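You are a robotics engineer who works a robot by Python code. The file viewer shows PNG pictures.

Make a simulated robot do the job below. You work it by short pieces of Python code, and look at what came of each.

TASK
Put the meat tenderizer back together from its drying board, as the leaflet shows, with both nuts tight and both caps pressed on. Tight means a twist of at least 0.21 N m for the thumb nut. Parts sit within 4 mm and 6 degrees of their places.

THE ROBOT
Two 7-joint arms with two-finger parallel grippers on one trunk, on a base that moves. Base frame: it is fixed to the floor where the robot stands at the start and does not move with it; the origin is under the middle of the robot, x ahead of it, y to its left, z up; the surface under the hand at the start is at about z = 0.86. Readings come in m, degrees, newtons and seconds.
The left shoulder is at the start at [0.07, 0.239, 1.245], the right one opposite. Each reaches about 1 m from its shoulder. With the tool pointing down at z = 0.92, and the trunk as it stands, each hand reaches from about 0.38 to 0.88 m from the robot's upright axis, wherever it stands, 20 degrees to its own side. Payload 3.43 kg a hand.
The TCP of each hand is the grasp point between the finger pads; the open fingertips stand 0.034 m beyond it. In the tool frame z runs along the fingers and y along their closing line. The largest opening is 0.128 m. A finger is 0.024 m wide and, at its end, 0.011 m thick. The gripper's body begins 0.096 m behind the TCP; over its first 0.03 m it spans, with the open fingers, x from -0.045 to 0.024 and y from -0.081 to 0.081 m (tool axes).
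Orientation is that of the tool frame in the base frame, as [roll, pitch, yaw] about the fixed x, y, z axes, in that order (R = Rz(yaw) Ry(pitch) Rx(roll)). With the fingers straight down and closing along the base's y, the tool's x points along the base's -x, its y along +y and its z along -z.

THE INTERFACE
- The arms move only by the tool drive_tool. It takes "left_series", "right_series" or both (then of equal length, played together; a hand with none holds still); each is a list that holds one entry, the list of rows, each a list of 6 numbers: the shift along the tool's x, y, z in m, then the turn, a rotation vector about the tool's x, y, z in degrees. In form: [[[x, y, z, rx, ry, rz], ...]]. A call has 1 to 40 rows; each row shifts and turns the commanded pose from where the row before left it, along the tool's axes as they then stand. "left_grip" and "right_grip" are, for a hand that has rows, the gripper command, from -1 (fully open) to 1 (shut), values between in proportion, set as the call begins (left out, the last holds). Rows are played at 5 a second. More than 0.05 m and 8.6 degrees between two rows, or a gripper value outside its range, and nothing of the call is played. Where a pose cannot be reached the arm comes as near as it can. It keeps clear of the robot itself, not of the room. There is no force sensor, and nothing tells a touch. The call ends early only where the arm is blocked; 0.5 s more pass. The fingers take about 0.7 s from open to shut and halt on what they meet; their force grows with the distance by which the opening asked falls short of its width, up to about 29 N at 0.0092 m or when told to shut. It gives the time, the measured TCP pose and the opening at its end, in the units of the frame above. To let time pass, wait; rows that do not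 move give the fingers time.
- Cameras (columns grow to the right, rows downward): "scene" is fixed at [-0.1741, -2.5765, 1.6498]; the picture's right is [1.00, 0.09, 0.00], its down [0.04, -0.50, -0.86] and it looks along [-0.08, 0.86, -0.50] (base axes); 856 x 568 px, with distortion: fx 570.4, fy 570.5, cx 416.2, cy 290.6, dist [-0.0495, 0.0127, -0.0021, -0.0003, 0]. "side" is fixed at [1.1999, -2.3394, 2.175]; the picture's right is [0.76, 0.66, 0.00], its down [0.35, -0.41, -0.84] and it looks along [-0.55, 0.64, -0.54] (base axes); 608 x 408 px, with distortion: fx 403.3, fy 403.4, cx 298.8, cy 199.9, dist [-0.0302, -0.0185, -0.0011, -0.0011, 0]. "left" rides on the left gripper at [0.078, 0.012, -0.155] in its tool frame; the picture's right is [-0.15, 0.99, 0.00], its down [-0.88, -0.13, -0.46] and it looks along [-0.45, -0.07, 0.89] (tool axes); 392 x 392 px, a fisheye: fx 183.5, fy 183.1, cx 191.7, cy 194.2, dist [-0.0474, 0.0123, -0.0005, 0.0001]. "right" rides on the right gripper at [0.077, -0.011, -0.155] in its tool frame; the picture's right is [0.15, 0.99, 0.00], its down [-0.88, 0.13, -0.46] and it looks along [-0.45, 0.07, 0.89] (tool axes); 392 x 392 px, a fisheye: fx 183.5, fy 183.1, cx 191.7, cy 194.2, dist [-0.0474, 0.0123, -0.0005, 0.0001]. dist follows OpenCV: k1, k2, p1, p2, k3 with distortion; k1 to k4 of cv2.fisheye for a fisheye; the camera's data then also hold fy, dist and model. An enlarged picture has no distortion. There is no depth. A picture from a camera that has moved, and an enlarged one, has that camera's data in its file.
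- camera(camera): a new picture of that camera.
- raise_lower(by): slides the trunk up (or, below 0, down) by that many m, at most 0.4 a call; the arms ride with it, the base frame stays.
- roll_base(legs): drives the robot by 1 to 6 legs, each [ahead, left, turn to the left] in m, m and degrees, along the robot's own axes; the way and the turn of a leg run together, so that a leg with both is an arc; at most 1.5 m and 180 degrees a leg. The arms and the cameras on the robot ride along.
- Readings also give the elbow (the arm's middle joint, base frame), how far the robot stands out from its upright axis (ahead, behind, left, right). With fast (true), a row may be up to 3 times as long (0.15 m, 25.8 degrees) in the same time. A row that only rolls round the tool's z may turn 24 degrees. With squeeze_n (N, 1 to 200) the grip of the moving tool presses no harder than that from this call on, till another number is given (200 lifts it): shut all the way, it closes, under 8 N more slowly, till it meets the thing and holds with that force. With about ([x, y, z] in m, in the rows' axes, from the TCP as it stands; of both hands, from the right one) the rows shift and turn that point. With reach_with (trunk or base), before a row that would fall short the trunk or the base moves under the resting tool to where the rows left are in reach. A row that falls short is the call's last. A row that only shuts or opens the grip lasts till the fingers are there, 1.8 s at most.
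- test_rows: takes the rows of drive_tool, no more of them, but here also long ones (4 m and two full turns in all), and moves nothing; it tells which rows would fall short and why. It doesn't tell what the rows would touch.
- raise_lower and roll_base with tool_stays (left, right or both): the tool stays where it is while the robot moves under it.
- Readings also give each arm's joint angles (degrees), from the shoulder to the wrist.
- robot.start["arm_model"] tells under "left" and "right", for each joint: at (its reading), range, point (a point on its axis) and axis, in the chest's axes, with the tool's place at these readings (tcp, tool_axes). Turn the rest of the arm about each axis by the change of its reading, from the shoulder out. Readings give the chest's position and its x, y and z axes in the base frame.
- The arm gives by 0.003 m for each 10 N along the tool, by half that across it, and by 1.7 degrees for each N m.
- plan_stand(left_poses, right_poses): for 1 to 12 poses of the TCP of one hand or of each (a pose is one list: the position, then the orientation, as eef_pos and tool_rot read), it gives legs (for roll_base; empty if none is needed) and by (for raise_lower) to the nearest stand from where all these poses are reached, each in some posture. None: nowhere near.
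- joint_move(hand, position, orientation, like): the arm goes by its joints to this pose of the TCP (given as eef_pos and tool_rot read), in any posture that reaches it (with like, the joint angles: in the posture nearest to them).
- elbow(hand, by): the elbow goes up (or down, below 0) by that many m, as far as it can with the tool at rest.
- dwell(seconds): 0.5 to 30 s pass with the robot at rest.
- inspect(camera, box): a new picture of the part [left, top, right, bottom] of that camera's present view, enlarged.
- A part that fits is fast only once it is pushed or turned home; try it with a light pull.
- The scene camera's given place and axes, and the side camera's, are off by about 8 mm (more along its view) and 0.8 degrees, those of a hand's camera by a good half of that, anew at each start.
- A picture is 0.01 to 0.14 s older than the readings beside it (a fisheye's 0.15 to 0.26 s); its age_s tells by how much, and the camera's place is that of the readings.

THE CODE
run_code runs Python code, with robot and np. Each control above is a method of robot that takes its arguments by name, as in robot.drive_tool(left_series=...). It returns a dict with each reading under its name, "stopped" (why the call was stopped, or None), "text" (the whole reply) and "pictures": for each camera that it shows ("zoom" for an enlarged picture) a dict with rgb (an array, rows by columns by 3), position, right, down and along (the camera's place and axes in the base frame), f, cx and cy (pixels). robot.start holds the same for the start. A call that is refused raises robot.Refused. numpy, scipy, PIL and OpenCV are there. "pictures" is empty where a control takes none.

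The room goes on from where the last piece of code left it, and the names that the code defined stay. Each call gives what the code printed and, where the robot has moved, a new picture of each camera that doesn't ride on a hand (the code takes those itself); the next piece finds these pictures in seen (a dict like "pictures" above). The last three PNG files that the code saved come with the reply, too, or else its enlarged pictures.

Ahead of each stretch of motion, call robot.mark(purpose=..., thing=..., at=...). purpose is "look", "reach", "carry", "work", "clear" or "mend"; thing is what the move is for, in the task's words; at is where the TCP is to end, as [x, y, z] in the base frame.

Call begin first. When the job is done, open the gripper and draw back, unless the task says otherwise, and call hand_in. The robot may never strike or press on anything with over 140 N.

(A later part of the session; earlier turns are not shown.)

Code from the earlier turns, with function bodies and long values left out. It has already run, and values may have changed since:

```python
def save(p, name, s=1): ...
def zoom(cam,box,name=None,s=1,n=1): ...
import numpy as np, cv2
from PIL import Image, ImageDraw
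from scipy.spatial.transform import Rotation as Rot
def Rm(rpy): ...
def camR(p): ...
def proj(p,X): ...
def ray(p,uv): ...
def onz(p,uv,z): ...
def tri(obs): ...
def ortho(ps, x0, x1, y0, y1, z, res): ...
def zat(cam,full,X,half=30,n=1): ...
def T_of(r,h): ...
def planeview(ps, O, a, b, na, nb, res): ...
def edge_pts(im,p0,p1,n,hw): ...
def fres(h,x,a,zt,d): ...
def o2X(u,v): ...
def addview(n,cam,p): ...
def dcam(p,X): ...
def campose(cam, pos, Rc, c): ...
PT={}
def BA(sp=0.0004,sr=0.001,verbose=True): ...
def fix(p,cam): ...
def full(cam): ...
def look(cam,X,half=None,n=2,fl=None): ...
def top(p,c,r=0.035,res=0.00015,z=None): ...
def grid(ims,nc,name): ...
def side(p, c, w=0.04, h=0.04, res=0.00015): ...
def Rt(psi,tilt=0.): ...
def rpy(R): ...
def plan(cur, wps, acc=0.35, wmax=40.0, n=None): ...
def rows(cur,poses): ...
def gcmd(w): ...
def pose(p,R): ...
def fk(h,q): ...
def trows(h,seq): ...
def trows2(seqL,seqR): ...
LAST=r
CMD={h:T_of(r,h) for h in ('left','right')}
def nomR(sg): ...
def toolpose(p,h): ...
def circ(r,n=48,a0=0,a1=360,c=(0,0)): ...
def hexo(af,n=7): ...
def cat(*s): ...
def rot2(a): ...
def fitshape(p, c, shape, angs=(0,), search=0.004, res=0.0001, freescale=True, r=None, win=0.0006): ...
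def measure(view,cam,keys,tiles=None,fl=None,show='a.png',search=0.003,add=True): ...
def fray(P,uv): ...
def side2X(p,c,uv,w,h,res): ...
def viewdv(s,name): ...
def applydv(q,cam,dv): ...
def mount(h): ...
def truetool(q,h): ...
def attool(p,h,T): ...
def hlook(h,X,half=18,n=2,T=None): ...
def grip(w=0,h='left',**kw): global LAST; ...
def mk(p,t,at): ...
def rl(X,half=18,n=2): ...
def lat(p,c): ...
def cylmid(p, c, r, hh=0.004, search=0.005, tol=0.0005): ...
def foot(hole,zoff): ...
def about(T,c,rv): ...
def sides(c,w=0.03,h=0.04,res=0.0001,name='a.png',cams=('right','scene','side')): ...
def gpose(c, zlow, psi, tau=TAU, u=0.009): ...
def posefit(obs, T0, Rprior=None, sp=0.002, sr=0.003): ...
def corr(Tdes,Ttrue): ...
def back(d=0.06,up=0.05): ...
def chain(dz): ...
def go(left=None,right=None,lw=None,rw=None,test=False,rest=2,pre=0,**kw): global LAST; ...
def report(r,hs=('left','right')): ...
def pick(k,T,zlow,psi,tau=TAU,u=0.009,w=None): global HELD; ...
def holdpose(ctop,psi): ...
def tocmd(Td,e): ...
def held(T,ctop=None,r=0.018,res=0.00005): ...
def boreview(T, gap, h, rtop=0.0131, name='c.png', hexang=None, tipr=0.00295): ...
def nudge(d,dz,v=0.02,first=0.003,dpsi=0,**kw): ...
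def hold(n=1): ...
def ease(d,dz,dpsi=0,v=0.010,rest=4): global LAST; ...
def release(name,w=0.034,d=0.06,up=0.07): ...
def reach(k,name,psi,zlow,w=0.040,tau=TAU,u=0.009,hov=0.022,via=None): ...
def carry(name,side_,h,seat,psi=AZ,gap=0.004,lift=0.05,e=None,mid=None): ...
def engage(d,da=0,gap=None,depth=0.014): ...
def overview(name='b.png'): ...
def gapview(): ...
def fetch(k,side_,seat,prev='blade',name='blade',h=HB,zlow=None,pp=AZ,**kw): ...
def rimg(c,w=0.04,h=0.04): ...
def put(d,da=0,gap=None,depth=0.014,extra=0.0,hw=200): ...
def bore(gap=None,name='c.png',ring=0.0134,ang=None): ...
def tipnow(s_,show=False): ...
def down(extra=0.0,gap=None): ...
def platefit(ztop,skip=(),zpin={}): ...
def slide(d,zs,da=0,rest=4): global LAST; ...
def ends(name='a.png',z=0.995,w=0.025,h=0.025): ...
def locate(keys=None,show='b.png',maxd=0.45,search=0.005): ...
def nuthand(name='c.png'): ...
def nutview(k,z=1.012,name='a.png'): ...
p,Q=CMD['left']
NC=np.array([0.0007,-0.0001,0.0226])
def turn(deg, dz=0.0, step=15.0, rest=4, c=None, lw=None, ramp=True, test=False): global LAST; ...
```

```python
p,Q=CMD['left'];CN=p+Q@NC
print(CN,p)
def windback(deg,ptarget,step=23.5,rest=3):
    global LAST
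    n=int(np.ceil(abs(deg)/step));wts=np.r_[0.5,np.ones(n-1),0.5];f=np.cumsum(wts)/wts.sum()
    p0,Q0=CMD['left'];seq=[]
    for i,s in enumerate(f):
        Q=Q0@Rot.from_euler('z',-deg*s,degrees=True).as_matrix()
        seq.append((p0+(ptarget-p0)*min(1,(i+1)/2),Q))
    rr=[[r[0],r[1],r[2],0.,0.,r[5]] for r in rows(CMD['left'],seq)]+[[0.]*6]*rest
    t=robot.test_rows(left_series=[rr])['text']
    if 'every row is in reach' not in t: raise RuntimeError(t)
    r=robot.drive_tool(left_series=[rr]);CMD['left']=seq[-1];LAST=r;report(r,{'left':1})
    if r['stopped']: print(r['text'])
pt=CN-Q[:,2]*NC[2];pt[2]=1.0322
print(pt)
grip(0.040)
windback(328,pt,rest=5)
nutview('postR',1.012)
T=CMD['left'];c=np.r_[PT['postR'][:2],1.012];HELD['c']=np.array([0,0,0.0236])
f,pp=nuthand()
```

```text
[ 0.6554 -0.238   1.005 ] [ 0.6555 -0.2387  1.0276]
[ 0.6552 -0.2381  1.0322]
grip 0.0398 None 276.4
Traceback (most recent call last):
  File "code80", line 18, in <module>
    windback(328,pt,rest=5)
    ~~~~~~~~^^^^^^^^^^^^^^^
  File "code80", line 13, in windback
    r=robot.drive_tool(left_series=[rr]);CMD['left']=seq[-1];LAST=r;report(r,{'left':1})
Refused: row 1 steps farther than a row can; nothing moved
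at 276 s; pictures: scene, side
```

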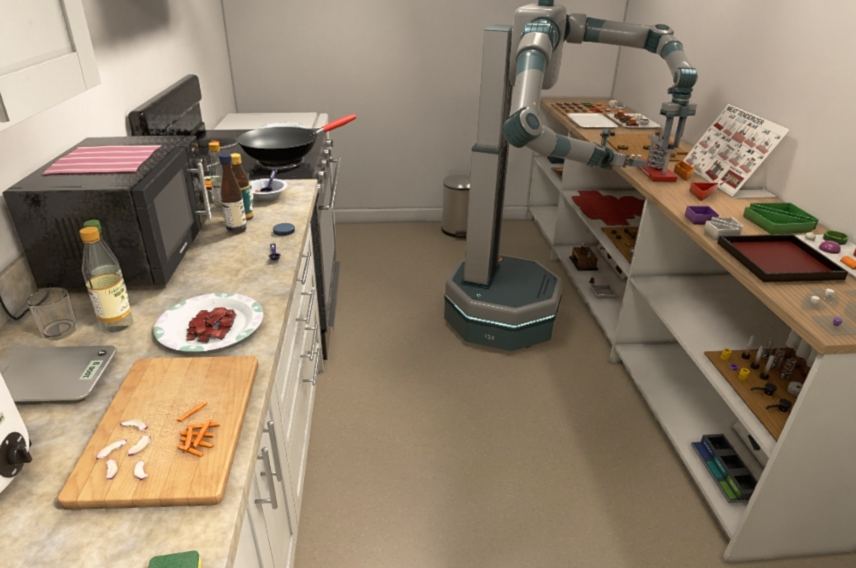

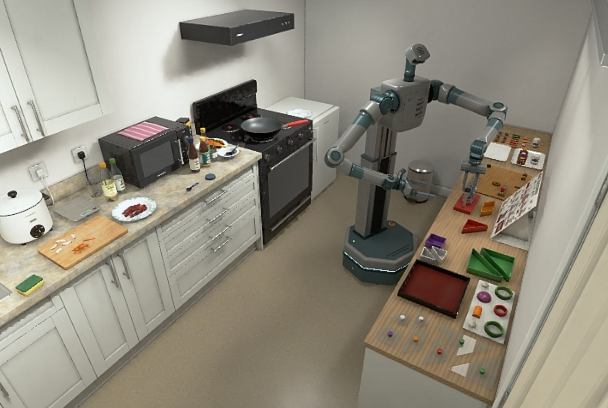

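```python
def windback(deg,ptarget,step=23.5,rest=3):
    global LAST
    n=int(np.ceil((abs(deg)-16)/step));a=np.cumsum(np.r_[8,np.ones(n)*(abs(deg)-16)/n,8])
    p0,Q0=CMD['left'];seq=[]
    for s in a:
        seq.append((ptarget.copy(),Q0@Rot.from_euler('z',-s,degrees=True).as_matrix()))
    rr=[[r[0],r[1],r[2],0.,0.,r[5]] for r in rows(CMD['left'],seq)]+[[0.]*6]*rest
    t=robot.test_rows(left_series=[rr])['text']
    if 'every row is in reach' not in t: raise RuntimeError(t)
    r=robot.drive_tool(left_series=[rr]);CMD['left']=seq[-1];LAST=r;report(r,{'left':1})
    if r['stopped']: print(r['text'])
windback(328,pt,rest=5)
nutview('postR',1.012)
HELD['c']=np.array([0,0,0.0236])
f,pp=nuthand()
```

```text
left [ 0.6555 -0.2382  1.0374] err [ 0.3 -0.1  5.2] [0.05 0.55 0.  ] w 0.0398 [85, 10, -102, 84, -93, 76, 165] t 280.7 cz 1.3988
nut in hand (tool axes) [0.3  0.12 0.  ] 1.011 0.6458333333333334
at 281 s; pictures: scene, side, a.png, c.png
```

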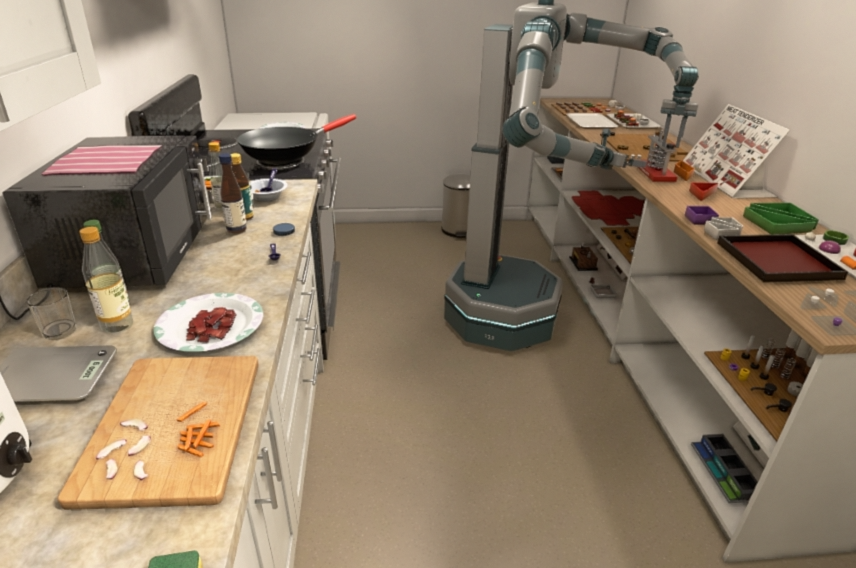

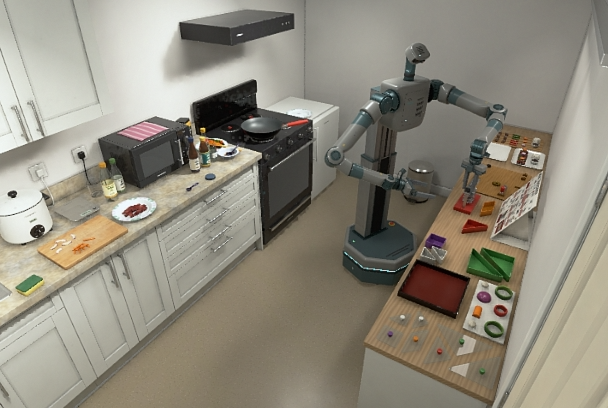

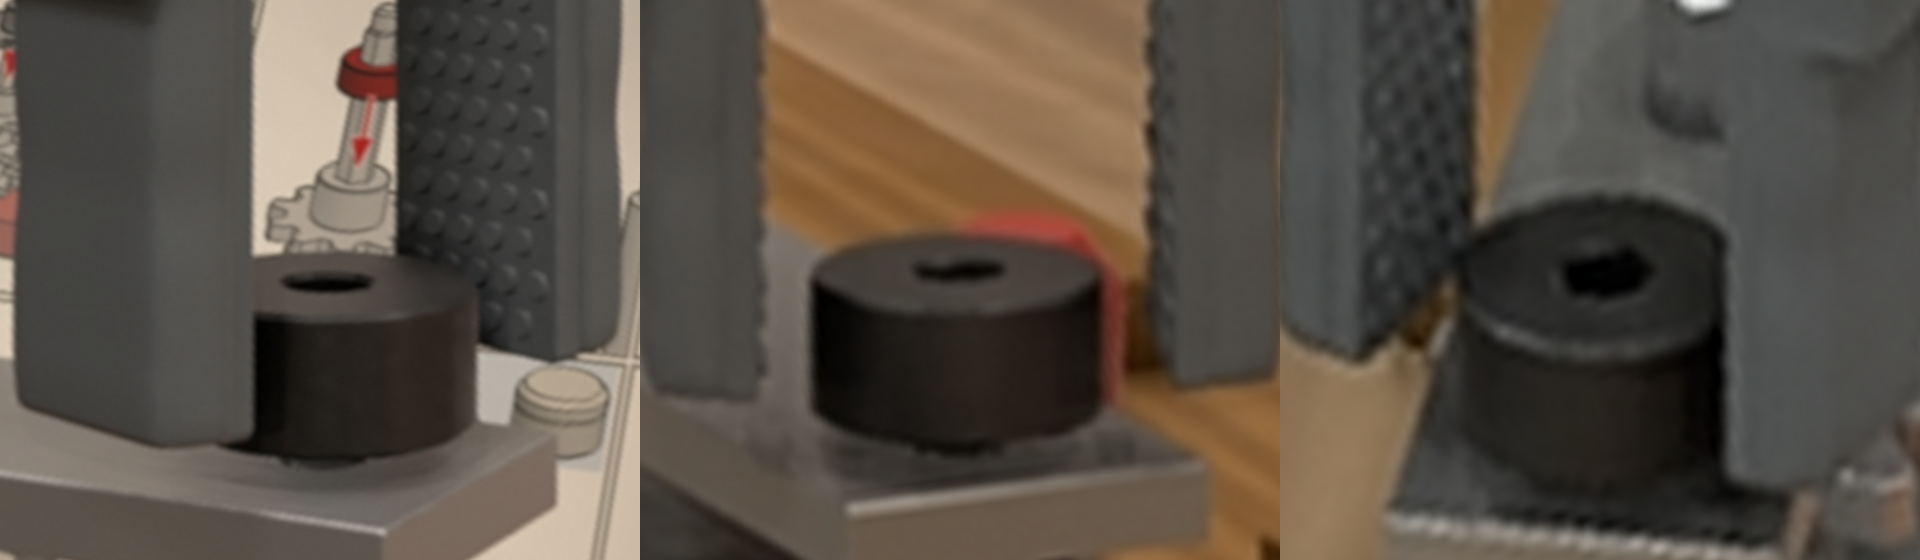

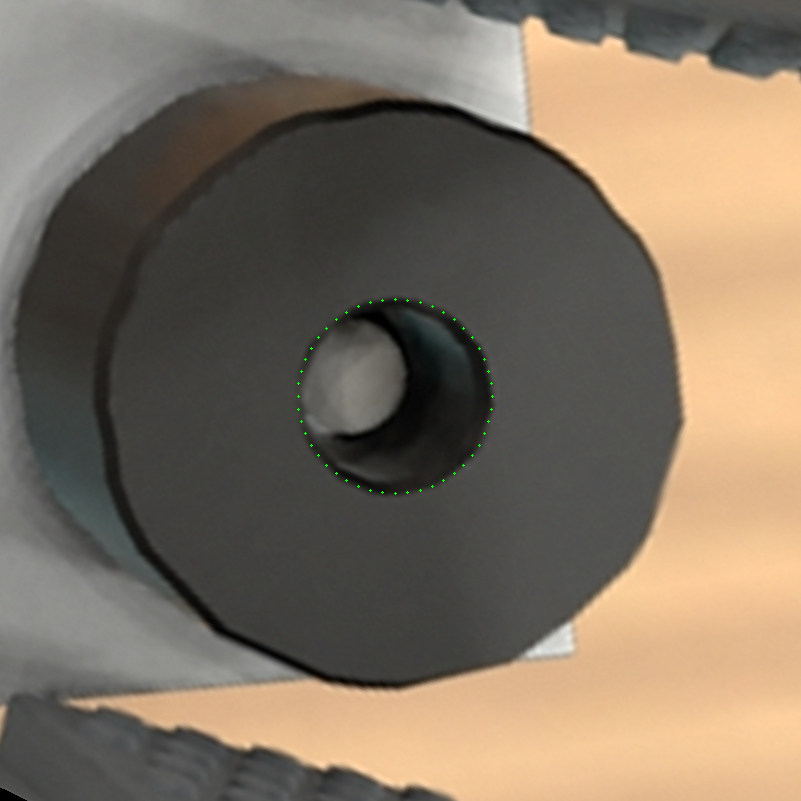

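```python
NC=np.array([0.0003,0.0,0.0236])
grip(0,squeeze_n=8)
turn(326,0.0013,step=23)
nutview('postR',1.012)
```

```text
grip 0.029 None 282.3
left [ 0.6567 -0.2387  1.0366] err [ 1.3 -0.7  5.7] [-0.32  0.41  0.5 ] w 0.0288 [86, 10, -105, 84, -92, 73, -159] t 286.4 cz 1.4008
at 286 s; pictures: scene, side, a.png
```

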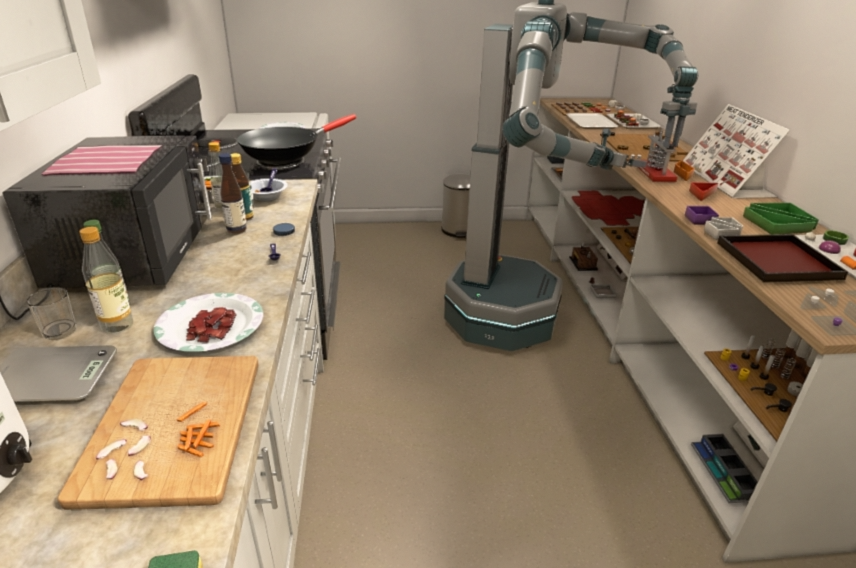

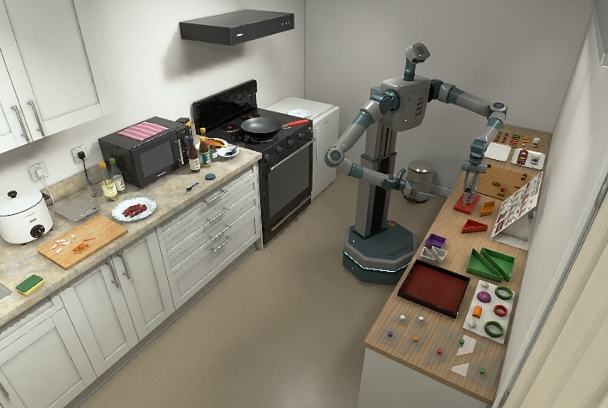

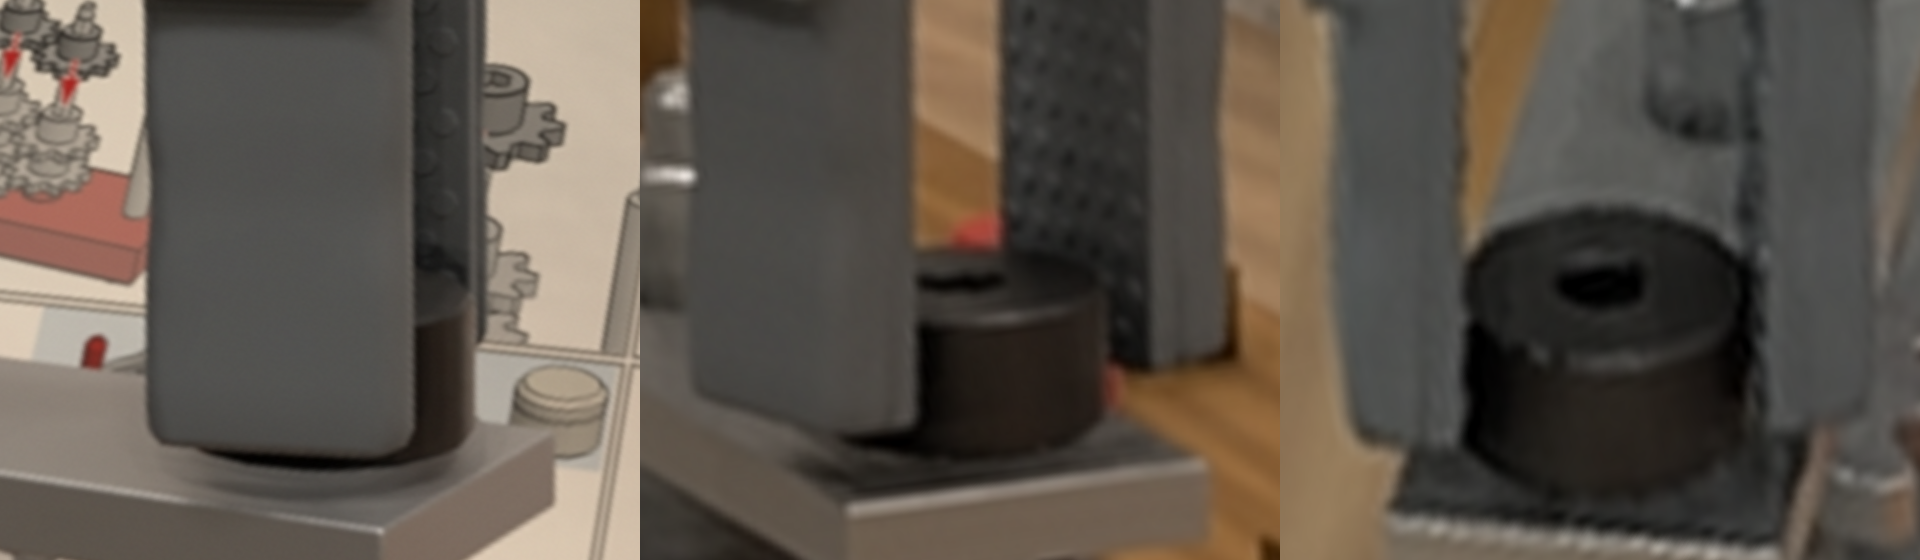

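```python
def stroke(deg=326,back=326,dz=0.0012,sq=8,w=0.037,rest=4):
    p,Q=CMD['left'];C=p+Q@NC
    Qn=Q@Rot.from_euler('z',-back,degrees=True).as_matrix()
    grip(w);windback(back,C-Qn@NC,rest=0);grip(0,squeeze_n=sq)
    if deg: turn(deg,dz,step=23,rest=rest)
stroke()
nutview('postR',1.012)
```

```text
grip 0.037 None 287.0
left [ 0.6556 -0.2374  1.0367] err [0.4 0.7 5.8] [-0.08  0.48  0.4 ] w 0.037 [82, 11, -97, 84, -97, 80, 165] t 290.8 cz 1.399
grip 0.0295 None 291.7
left [ 0.6556 -0.238   1.0352] err [0.2 0.  5.5] [-0.13  0.16  0.2 ] w 0.0295 [85, 10, -104, 84, -93, 74, -160] t 295.7 cz 1.4033
at 296 s; pictures: scene, side, a.png
```

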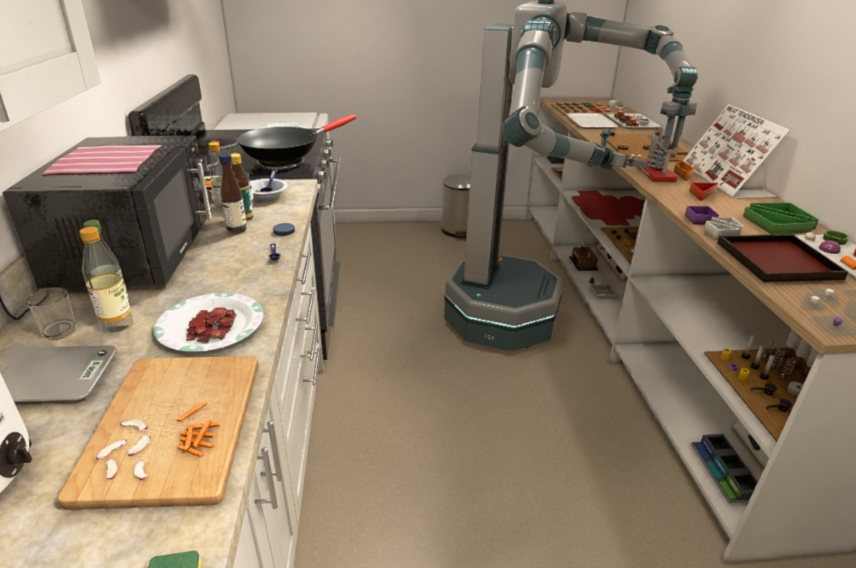

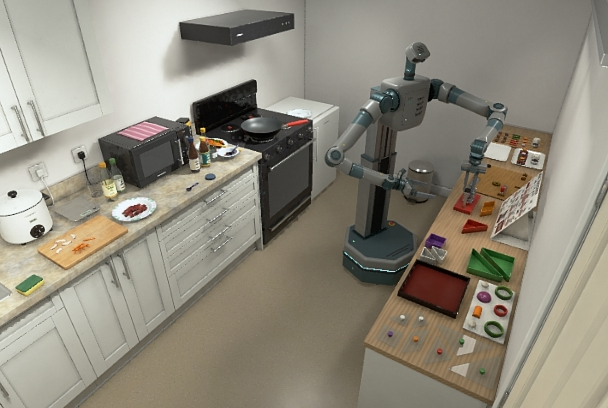

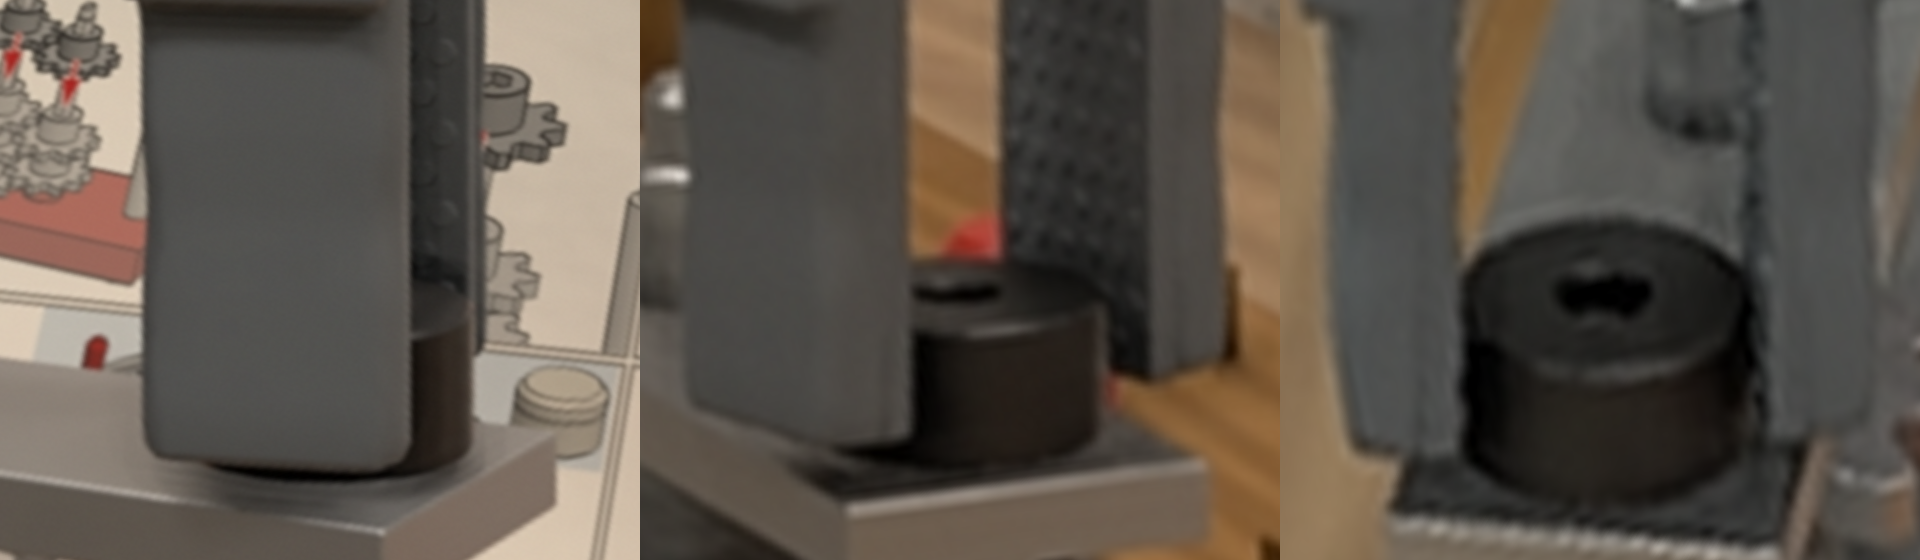

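```python
def rewind(back=326,w=0.037,rest=4):
    p,Q=CMD['left'];C=p+Q@NC
    Qn=Q@Rot.from_euler('z',-back,degrees=True).as_matrix()
    grip(w);windback(back,C-Qn@NC,rest=rest)
rewind()
c=np.r_[PT['postR'][:2],1.002]
grid([side(rl(c,12,4),c,0.024,0.016,0.00005),side(look('scene',c,n=6),c,0.024,0.016,0.00005)],2,'a.png')
f,pp=nuthand()
```

```text
grip 0.037 None 296.3
left [ 0.6557 -0.2378  1.0357] err [0.5 0.3 6. ] [0.22 0.4  0.2 ] w 0.037 [82, 11, -98, 84, -96, 80, 165] t 300.4 cz 1.3975
nut in hand (tool axes) [-0.11  0.99  0.01] 1.015 0.6875
at 300 s; pictures: scene, side, a.png, c.png
```

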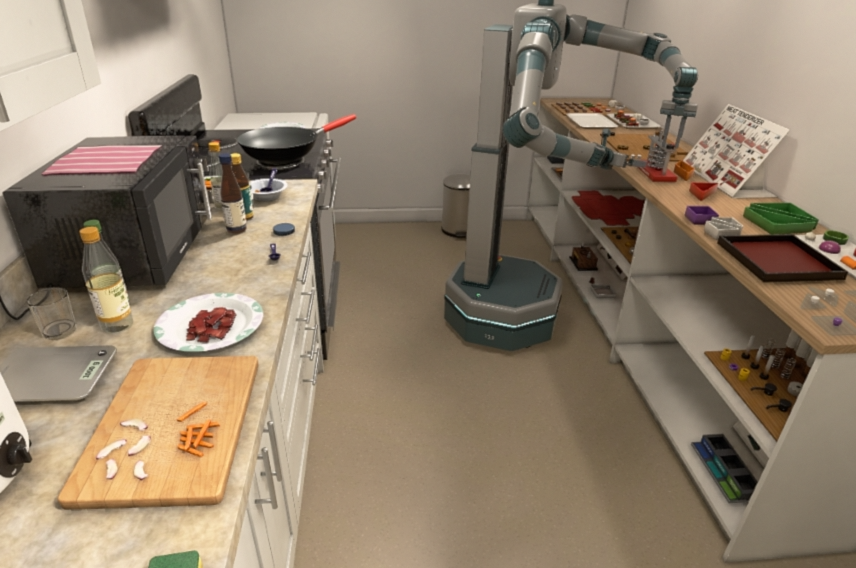

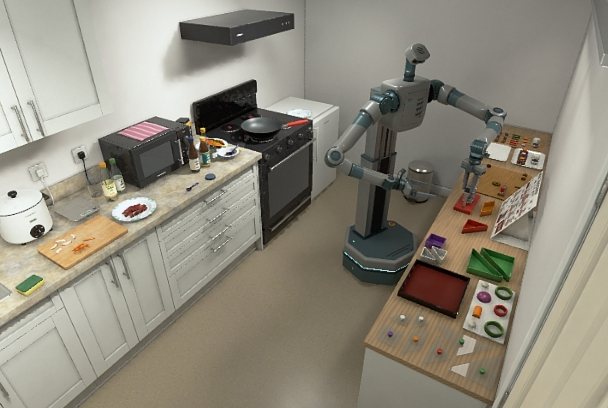

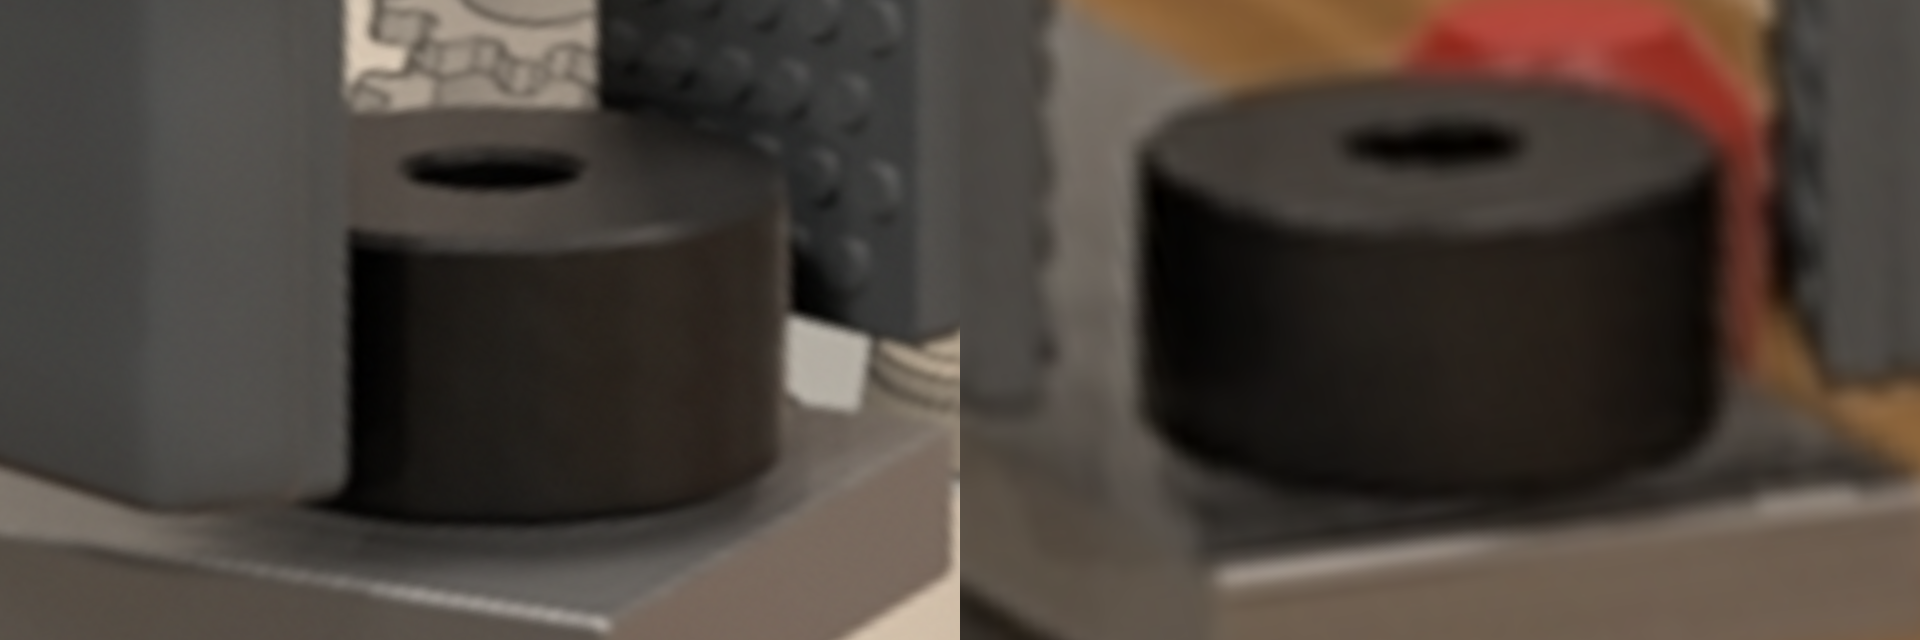

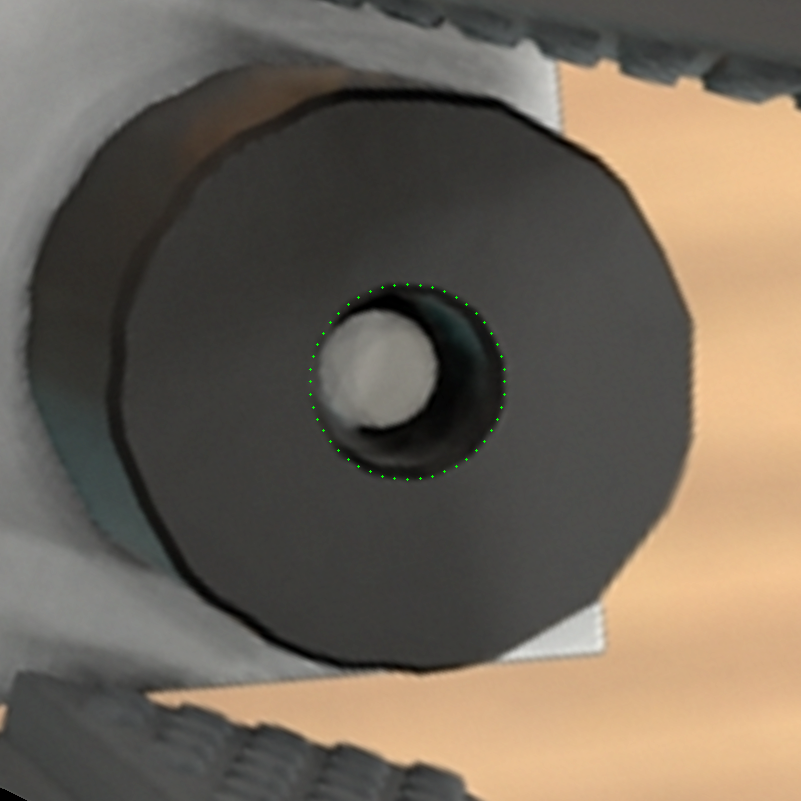

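```python
import cv2
def baseshot():
    X=np.array([0.648,-0.15,0.90])
    return look('scene',X,half=40,n=1)
def basefeat():
    # plate corners / base seen by the fixed side camera
    c=np.r_[PT['postL'][:2],0.95]
    return side(look('scene',c,half=24,n=3),c,0.05,0.07,0.00025).astype(np.float32).mean(2)
def baseshift(a,b):
    w=cv2.createHanningWindow(a.shape[::-1],cv2.CV_32F)
    (dx,dy),r=cv2.phaseCorrelate(a,b,w);return round(dx*0.25,2),round(dy*0.25,2),round(r,2)
def nutphase(name=None):
    T=CMD['left'];c=T[0]+T[1]@HELD['c'];p=hlook('left',c,20,3,T=T)
    f=fitshape(p,c,circ(0.0048),search=0.003,res=0.00005,r=0.02);cc=f['c']
    ex,ey=T[1][:,0],T[1][:,1];res=0.00005;n=720
    im=planeview([p],cc-ex*n/2*res-ey*n/2*res,ex,ey,n,n,res)
    if name: Image.fromarray(np.clip(im*1.6,0,255).astype(np.uint8)).save(name)
    return im
B0=basefeat()
p,Q=CMD['left'];NC=np.array([0.0,0.0002,0.0236])
r=robot.drive_tool(left_series=[[[0,0.0007,0,0,0,0]]+[[0.]*6]*3],left_grip=1,squeeze_n=8);CMD['left']=(p+Q[:,1]*0.0007,Q);print(r['left_gripper_width'])
N0=nutphase()
turn(240,0.0009,step=23)
N1=nutphase();print(baseshift(B0,basefeat()))
grid([np.clip(N0*1.6,0,255),np.clip(N1*1.6,0,255)],2,'c.png')
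nutview('postR',1.012)
```

```text
0.0294
left [ 0.6551 -0.2389  1.0343] err [-1.1 -0.4  5.5] [ 0.07  0.53 -0.1 ] w 0.0294 [85, 10, -103, 83, -93, 75, -74] t 305.3 cz 1.4031
(-0.0, -0.0, 1.19)
at 305 s; pictures: scene, side, c.png, a.png
```

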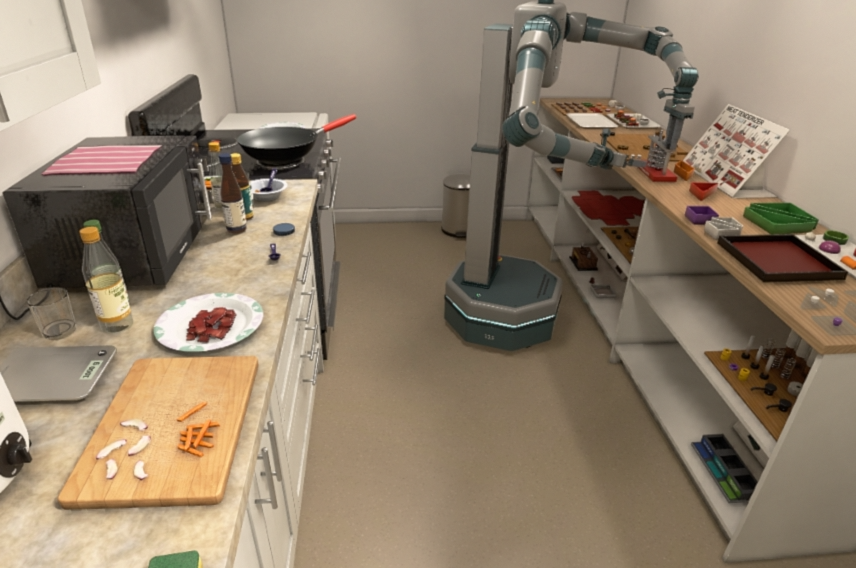

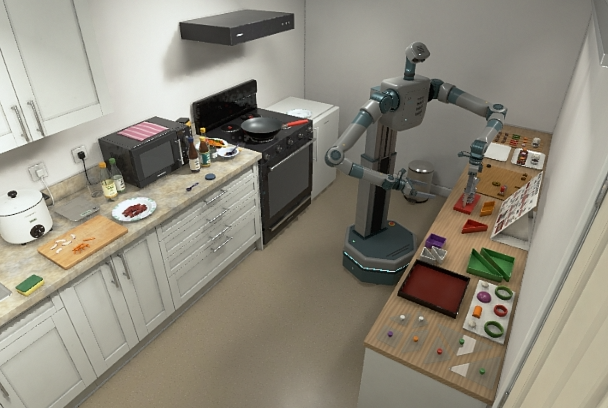

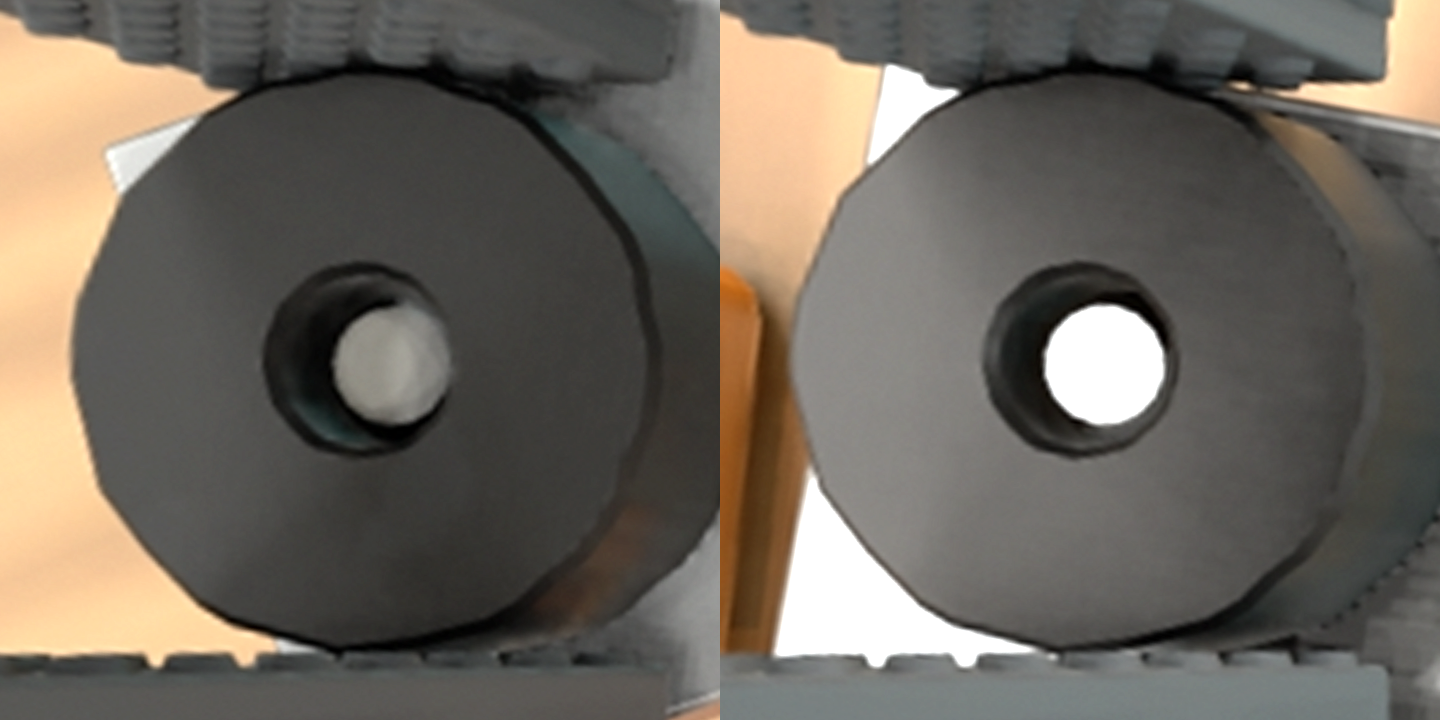

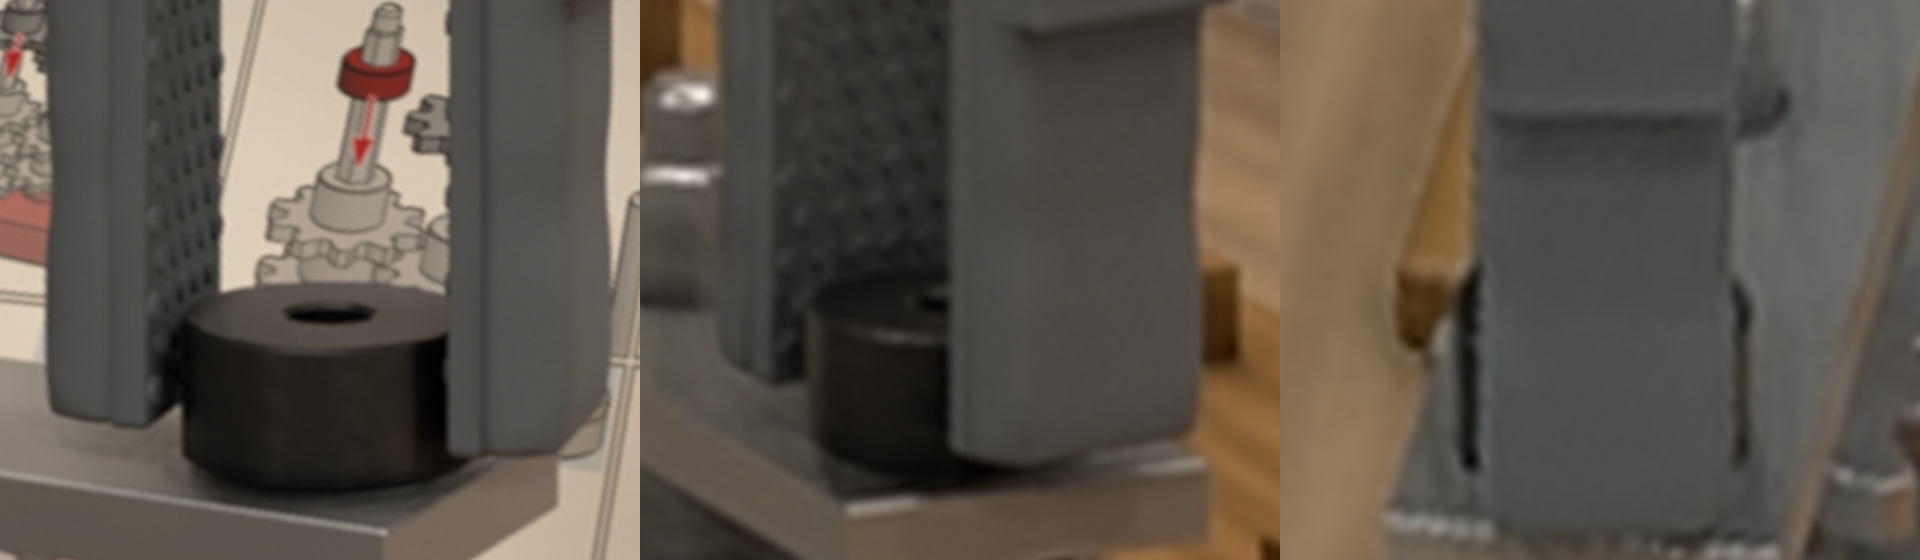

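```python
def bdiff(a,b):
    a=(a-a.mean())/a.std();b=(b-b.mean())/b.std();return round(float(np.abs(a-b).mean()),3)
ims=[np.clip(N1*1.6,0,255)]
print(bdiff(B0,basefeat()))
for i in range(3):
    turn(29,0.0001,step=15,rest=2)
    b=basefeat();d=bdiff(B0,b);s=baseshift(B0,b);print(d,s)
    ims.append(np.clip(nutphase()*1.6,0,255))
    if d>0.15 or abs(s[0])>0.5: break
grid([cv2.resize(i,(480,480)) for i in ims],4,'c.png')
grid([np.dstack([B0]*3),np.dstack([b]*3)],2,'b.png')
```

```text
0.103
left [ 0.6549 -0.2389  1.0342] err [-1.2 -0.4  5.5] [0.17 0.21 0.4 ] w 0.0294 [85, 10, -103, 84, -93, 74, -103] t 306.2 cz 1.4033
0.141 (-0.0, -0.0, 1.19)
left [ 0.6549 -0.2389  1.0341] err [-1.1 -0.5  5.5] [0.05 0.25 0.2 ] w 0.0294 [85, 10, -104, 84, -93, 74, -132] t 307.1 cz 1.4033
0.119 (0.0, -0.0, 1.19)
left [ 0.6549 -0.2389  1.034 ] err [-1.  -0.6  5.5] [-0.04  0.19  0.2 ] w 0.0294 [85, 10, -104, 84, -93, 74, -161] t 308.1 cz 1.4033
0.059 (-0.01, -0.0, 1.19)
at 308 s; pictures: scene, side, c.png, b.png
```

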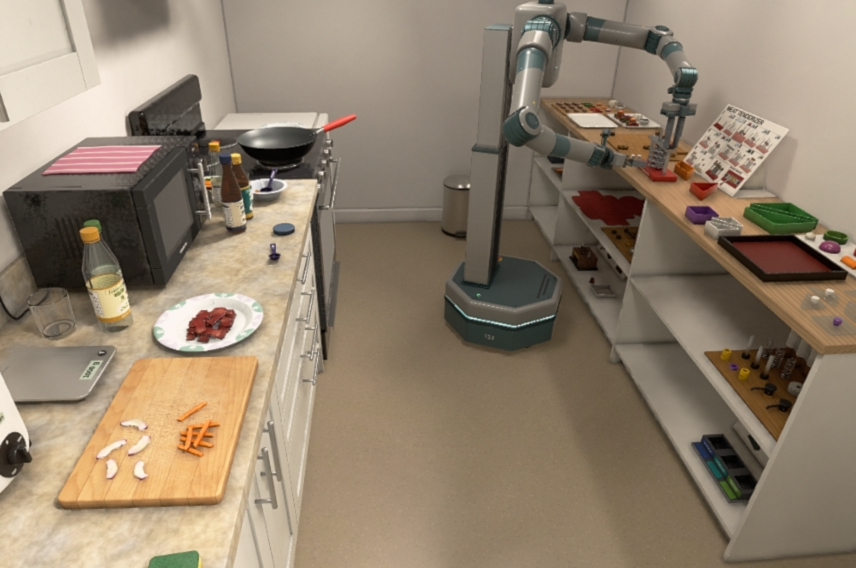

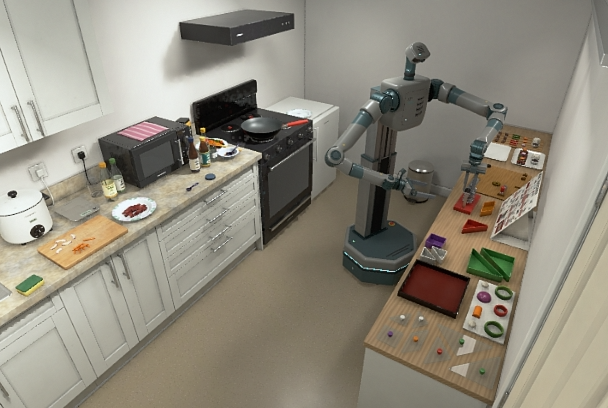

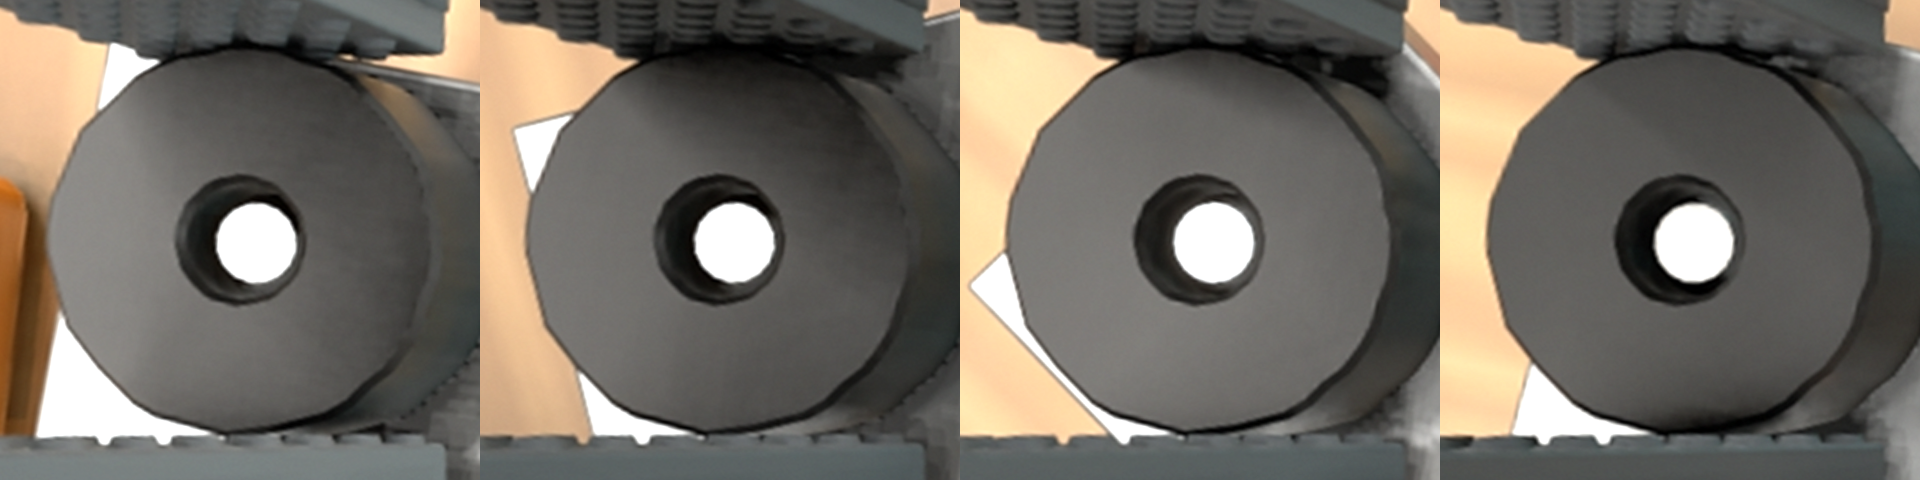

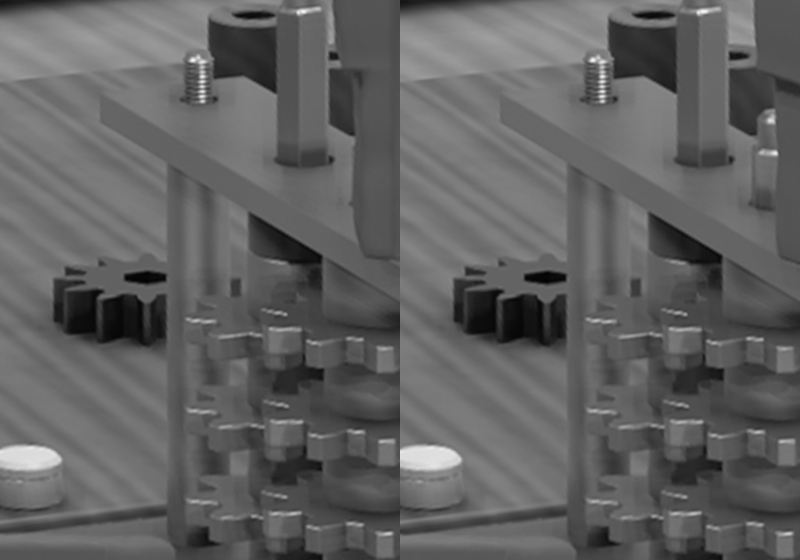

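```python
from scipy.ndimage import map_coordinates, gaussian_filter1d
def outline(im,a0=128,a1=232):
    g=im.astype(float).mean(2);th=np.radians(np.arange(a0,a1,0.5));rr=np.arange(270,310,0.25);out=[]
    for t in th:
        v=map_coordinates(g,[360+rr*np.sin(t),360+rr*np.cos(t)],order=1)
        lo,hi=v[:15].mean(),v[-15:].mean();k=np.argmax(v>(lo+hi)/2);out.append(rr[k])
    out=np.array(out);A=np.c_[np.ones_like(th),np.cos(th),np.sin(th)]
    return gaussian_filter1d(out-A@np.linalg.lstsq(A,out,rcond=None)[0],2)
def slipped(a,b):
    oa,ob=outline(a),outline(b);best=[]
    for s in range(-50,51):
        x,y=(oa[s:],ob[:len(ob)-s]) if s>=0 else (oa[:s],ob[-s:])
        best.append(np.std(x-y))
    k=int(np.argmin(best));return (k-50)*0.5,round(best[k],2),round(best[50],2)
print(slipped(N0,N1),slipped(N1,ims[-1]/1.6),outline(N0).std())
```

```text
(-23.0, np.float64(5.74), np.float64(6.49)) (23.5, np.float64(5.8), np.float64(6.52)) 1.7181767185969254
at 308 s; pictures: none, as the robot has not moved
```

```python
def outline(im,a0=128,a1=232):
    g=im.astype(float);th=np.radians(np.arange(a0,a1,0.5));rr=np.arange(272,304,0.25);out=[]
    for t in th:
        v=np.array([map_coordinates(g[...,k],[360+rr*np.sin(t),360+rr*np.cos(t)],order=1) for k in range(3)])
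        d=gaussian_filter1d(v,6,axis=1,order=1)[0];out.append(rr[np.argmax(d)])
    out=np.array(out);A=np.c_[np.ones_like(th),np.cos(th),np.sin(th)]
    return gaussian_filter1d(out-A@np.linalg.lstsq(A,out,rcond=None)[0],2)
for i in [N1]+[j/1.6 for j in ims[1:]]: print(slipped(N0,i),outline(i).std().round(2))
```

```text
(24.5, np.float64(3.1), np.float64(4.24)) 3.76
(0.0, np.float64(0.75), np.float64(0.75)) 1.89
(0.0, np.float64(0.49), np.float64(0.49)) 1.85
(0.0, np.float64(0.3), np.float64(0.3)) 1.67
at 308 s; pictures: none, as the robot has not moved
```

```python
rewind(rest=0);grip(0,squeeze_n=8)
def feel(step=20,n=10,dz=0.00007,B=None,bf=None):
    bf=bf or basefeat
    ref=nutphase();ims=[ref];tot=0
    for i in range(n):
        turn(step,dz,step=20,rest=2);tot+=step
        b=bf();s=baseshift(B,b);im=nutphase();sl=slipped(ims[-1],im);ims.append(im)
        print(tot,'base',bdiff(B,b),s,'slip',sl)
        if abs(s[0])>0.5 or bdiff(B,b)>0.22 or abs(sl[0])>1.5 or sl[2]>1.3: break
    grid([cv2.resize(np.clip(i*1.6,0,255),(480,480)) for i in ims[-4:]],4,'c.png');grid([np.dstack([B]*3),np.dstack([b]*3)],2,'b.png')
    return ims
ims=feel(B=B0)
nutview('postR',1.012)
```

```text
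grip 0.0374 None 308.6
left [ 0.656  -0.2382  1.034 ] err [0.1 0.  5.5] [0.02 0.45 0.1 ] w 0.0374 [81, 10, -97, 84, -97, 79, 164] t 312.3 cz 1.4034
grip 0.0283 None 313.5
left [ 0.6568 -0.2375  1.0338] err [0.9 0.7 5.4] [-0.05  0.1   0.3 ] w 0.0283 [81, 11, -98, 84, -97, 79, 144] t 314.2 cz 1.4034
20 base 0.053 (-0.0, -0.0, 1.19) slip (0.0, np.float64(0.42), np.float64(0.42))
left [ 0.6569 -0.2376  1.0337] err [0.9 0.5 5.3] [-0.01  0.08  0.3 ] w 0.0283 [82, 10, -99, 84, -97, 78, 124] t 314.9 cz 1.4034
40 base 0.066 (0.0, -0.0, 1.18) slip (-0.5, np.float64(0.43), np.float64(0.47))
left [ 0.657  -0.2377  1.0336] err [0.9 0.4 5.3] [-0.24  0.14  0.3 ] w 0.0283 [82, 11, -99, 84, -96, 78, 104] t 315.6 cz 1.4019
60 base 0.111 (0.0, 0.0, 1.19) slip (0.0, np.float64(0.2), np.float64(0.2))
left [ 0.6569 -0.2385  1.0348] err [ 0.8 -0.4  6.6] [0.07 0.06 0.2 ] w 0.0282 [83, 10, -100, 84, -96, 77, 84] t 316.3 cz 1.4019
80 base 0.141 (-0.0, 0.0, 1.18) slip (0.0, np.float64(0.34), np.float64(0.34))
left [ 0.6568 -0.2386  1.0347] err [ 0.6 -0.5  6.5] [-0.05  0.02  0.2 ] w 0.0282 [83, 10, -100, 84, -96, 77, 64] t 317.0 cz 1.4018
100 base 0.138 (0.0, -0.0, 1.19) slip (0.0, np.float64(0.34), np.float64(0.34))
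left [ 0.6568 -0.2387  1.0346] err [ 0.5 -0.6  6.5] [-0.31  0.03  0.1 ] w 0.0282 [83, 10, -101, 84, -95, 76, 44] t 317.8 cz 1.4038
120 base 0.117 (0.0, -0.0, 1.18) slip (0.0, np.float64(0.38), np.float64(0.38))
left [ 0.6564 -0.2383  1.0343] err [ 0.1 -0.1  6.3] [-0.01  0.42  0.4 ] w 0.029 [83, 10, -101, 84, -95, 76, 24] t 318.4 cz 1.4038
140 base 0.074 (0.01, -0.01, 1.17) slip (5.0, np.float64(0.76), np.float64(2.0))
at 318 s; pictures: scene, side, c.png, b.png, a.png
```

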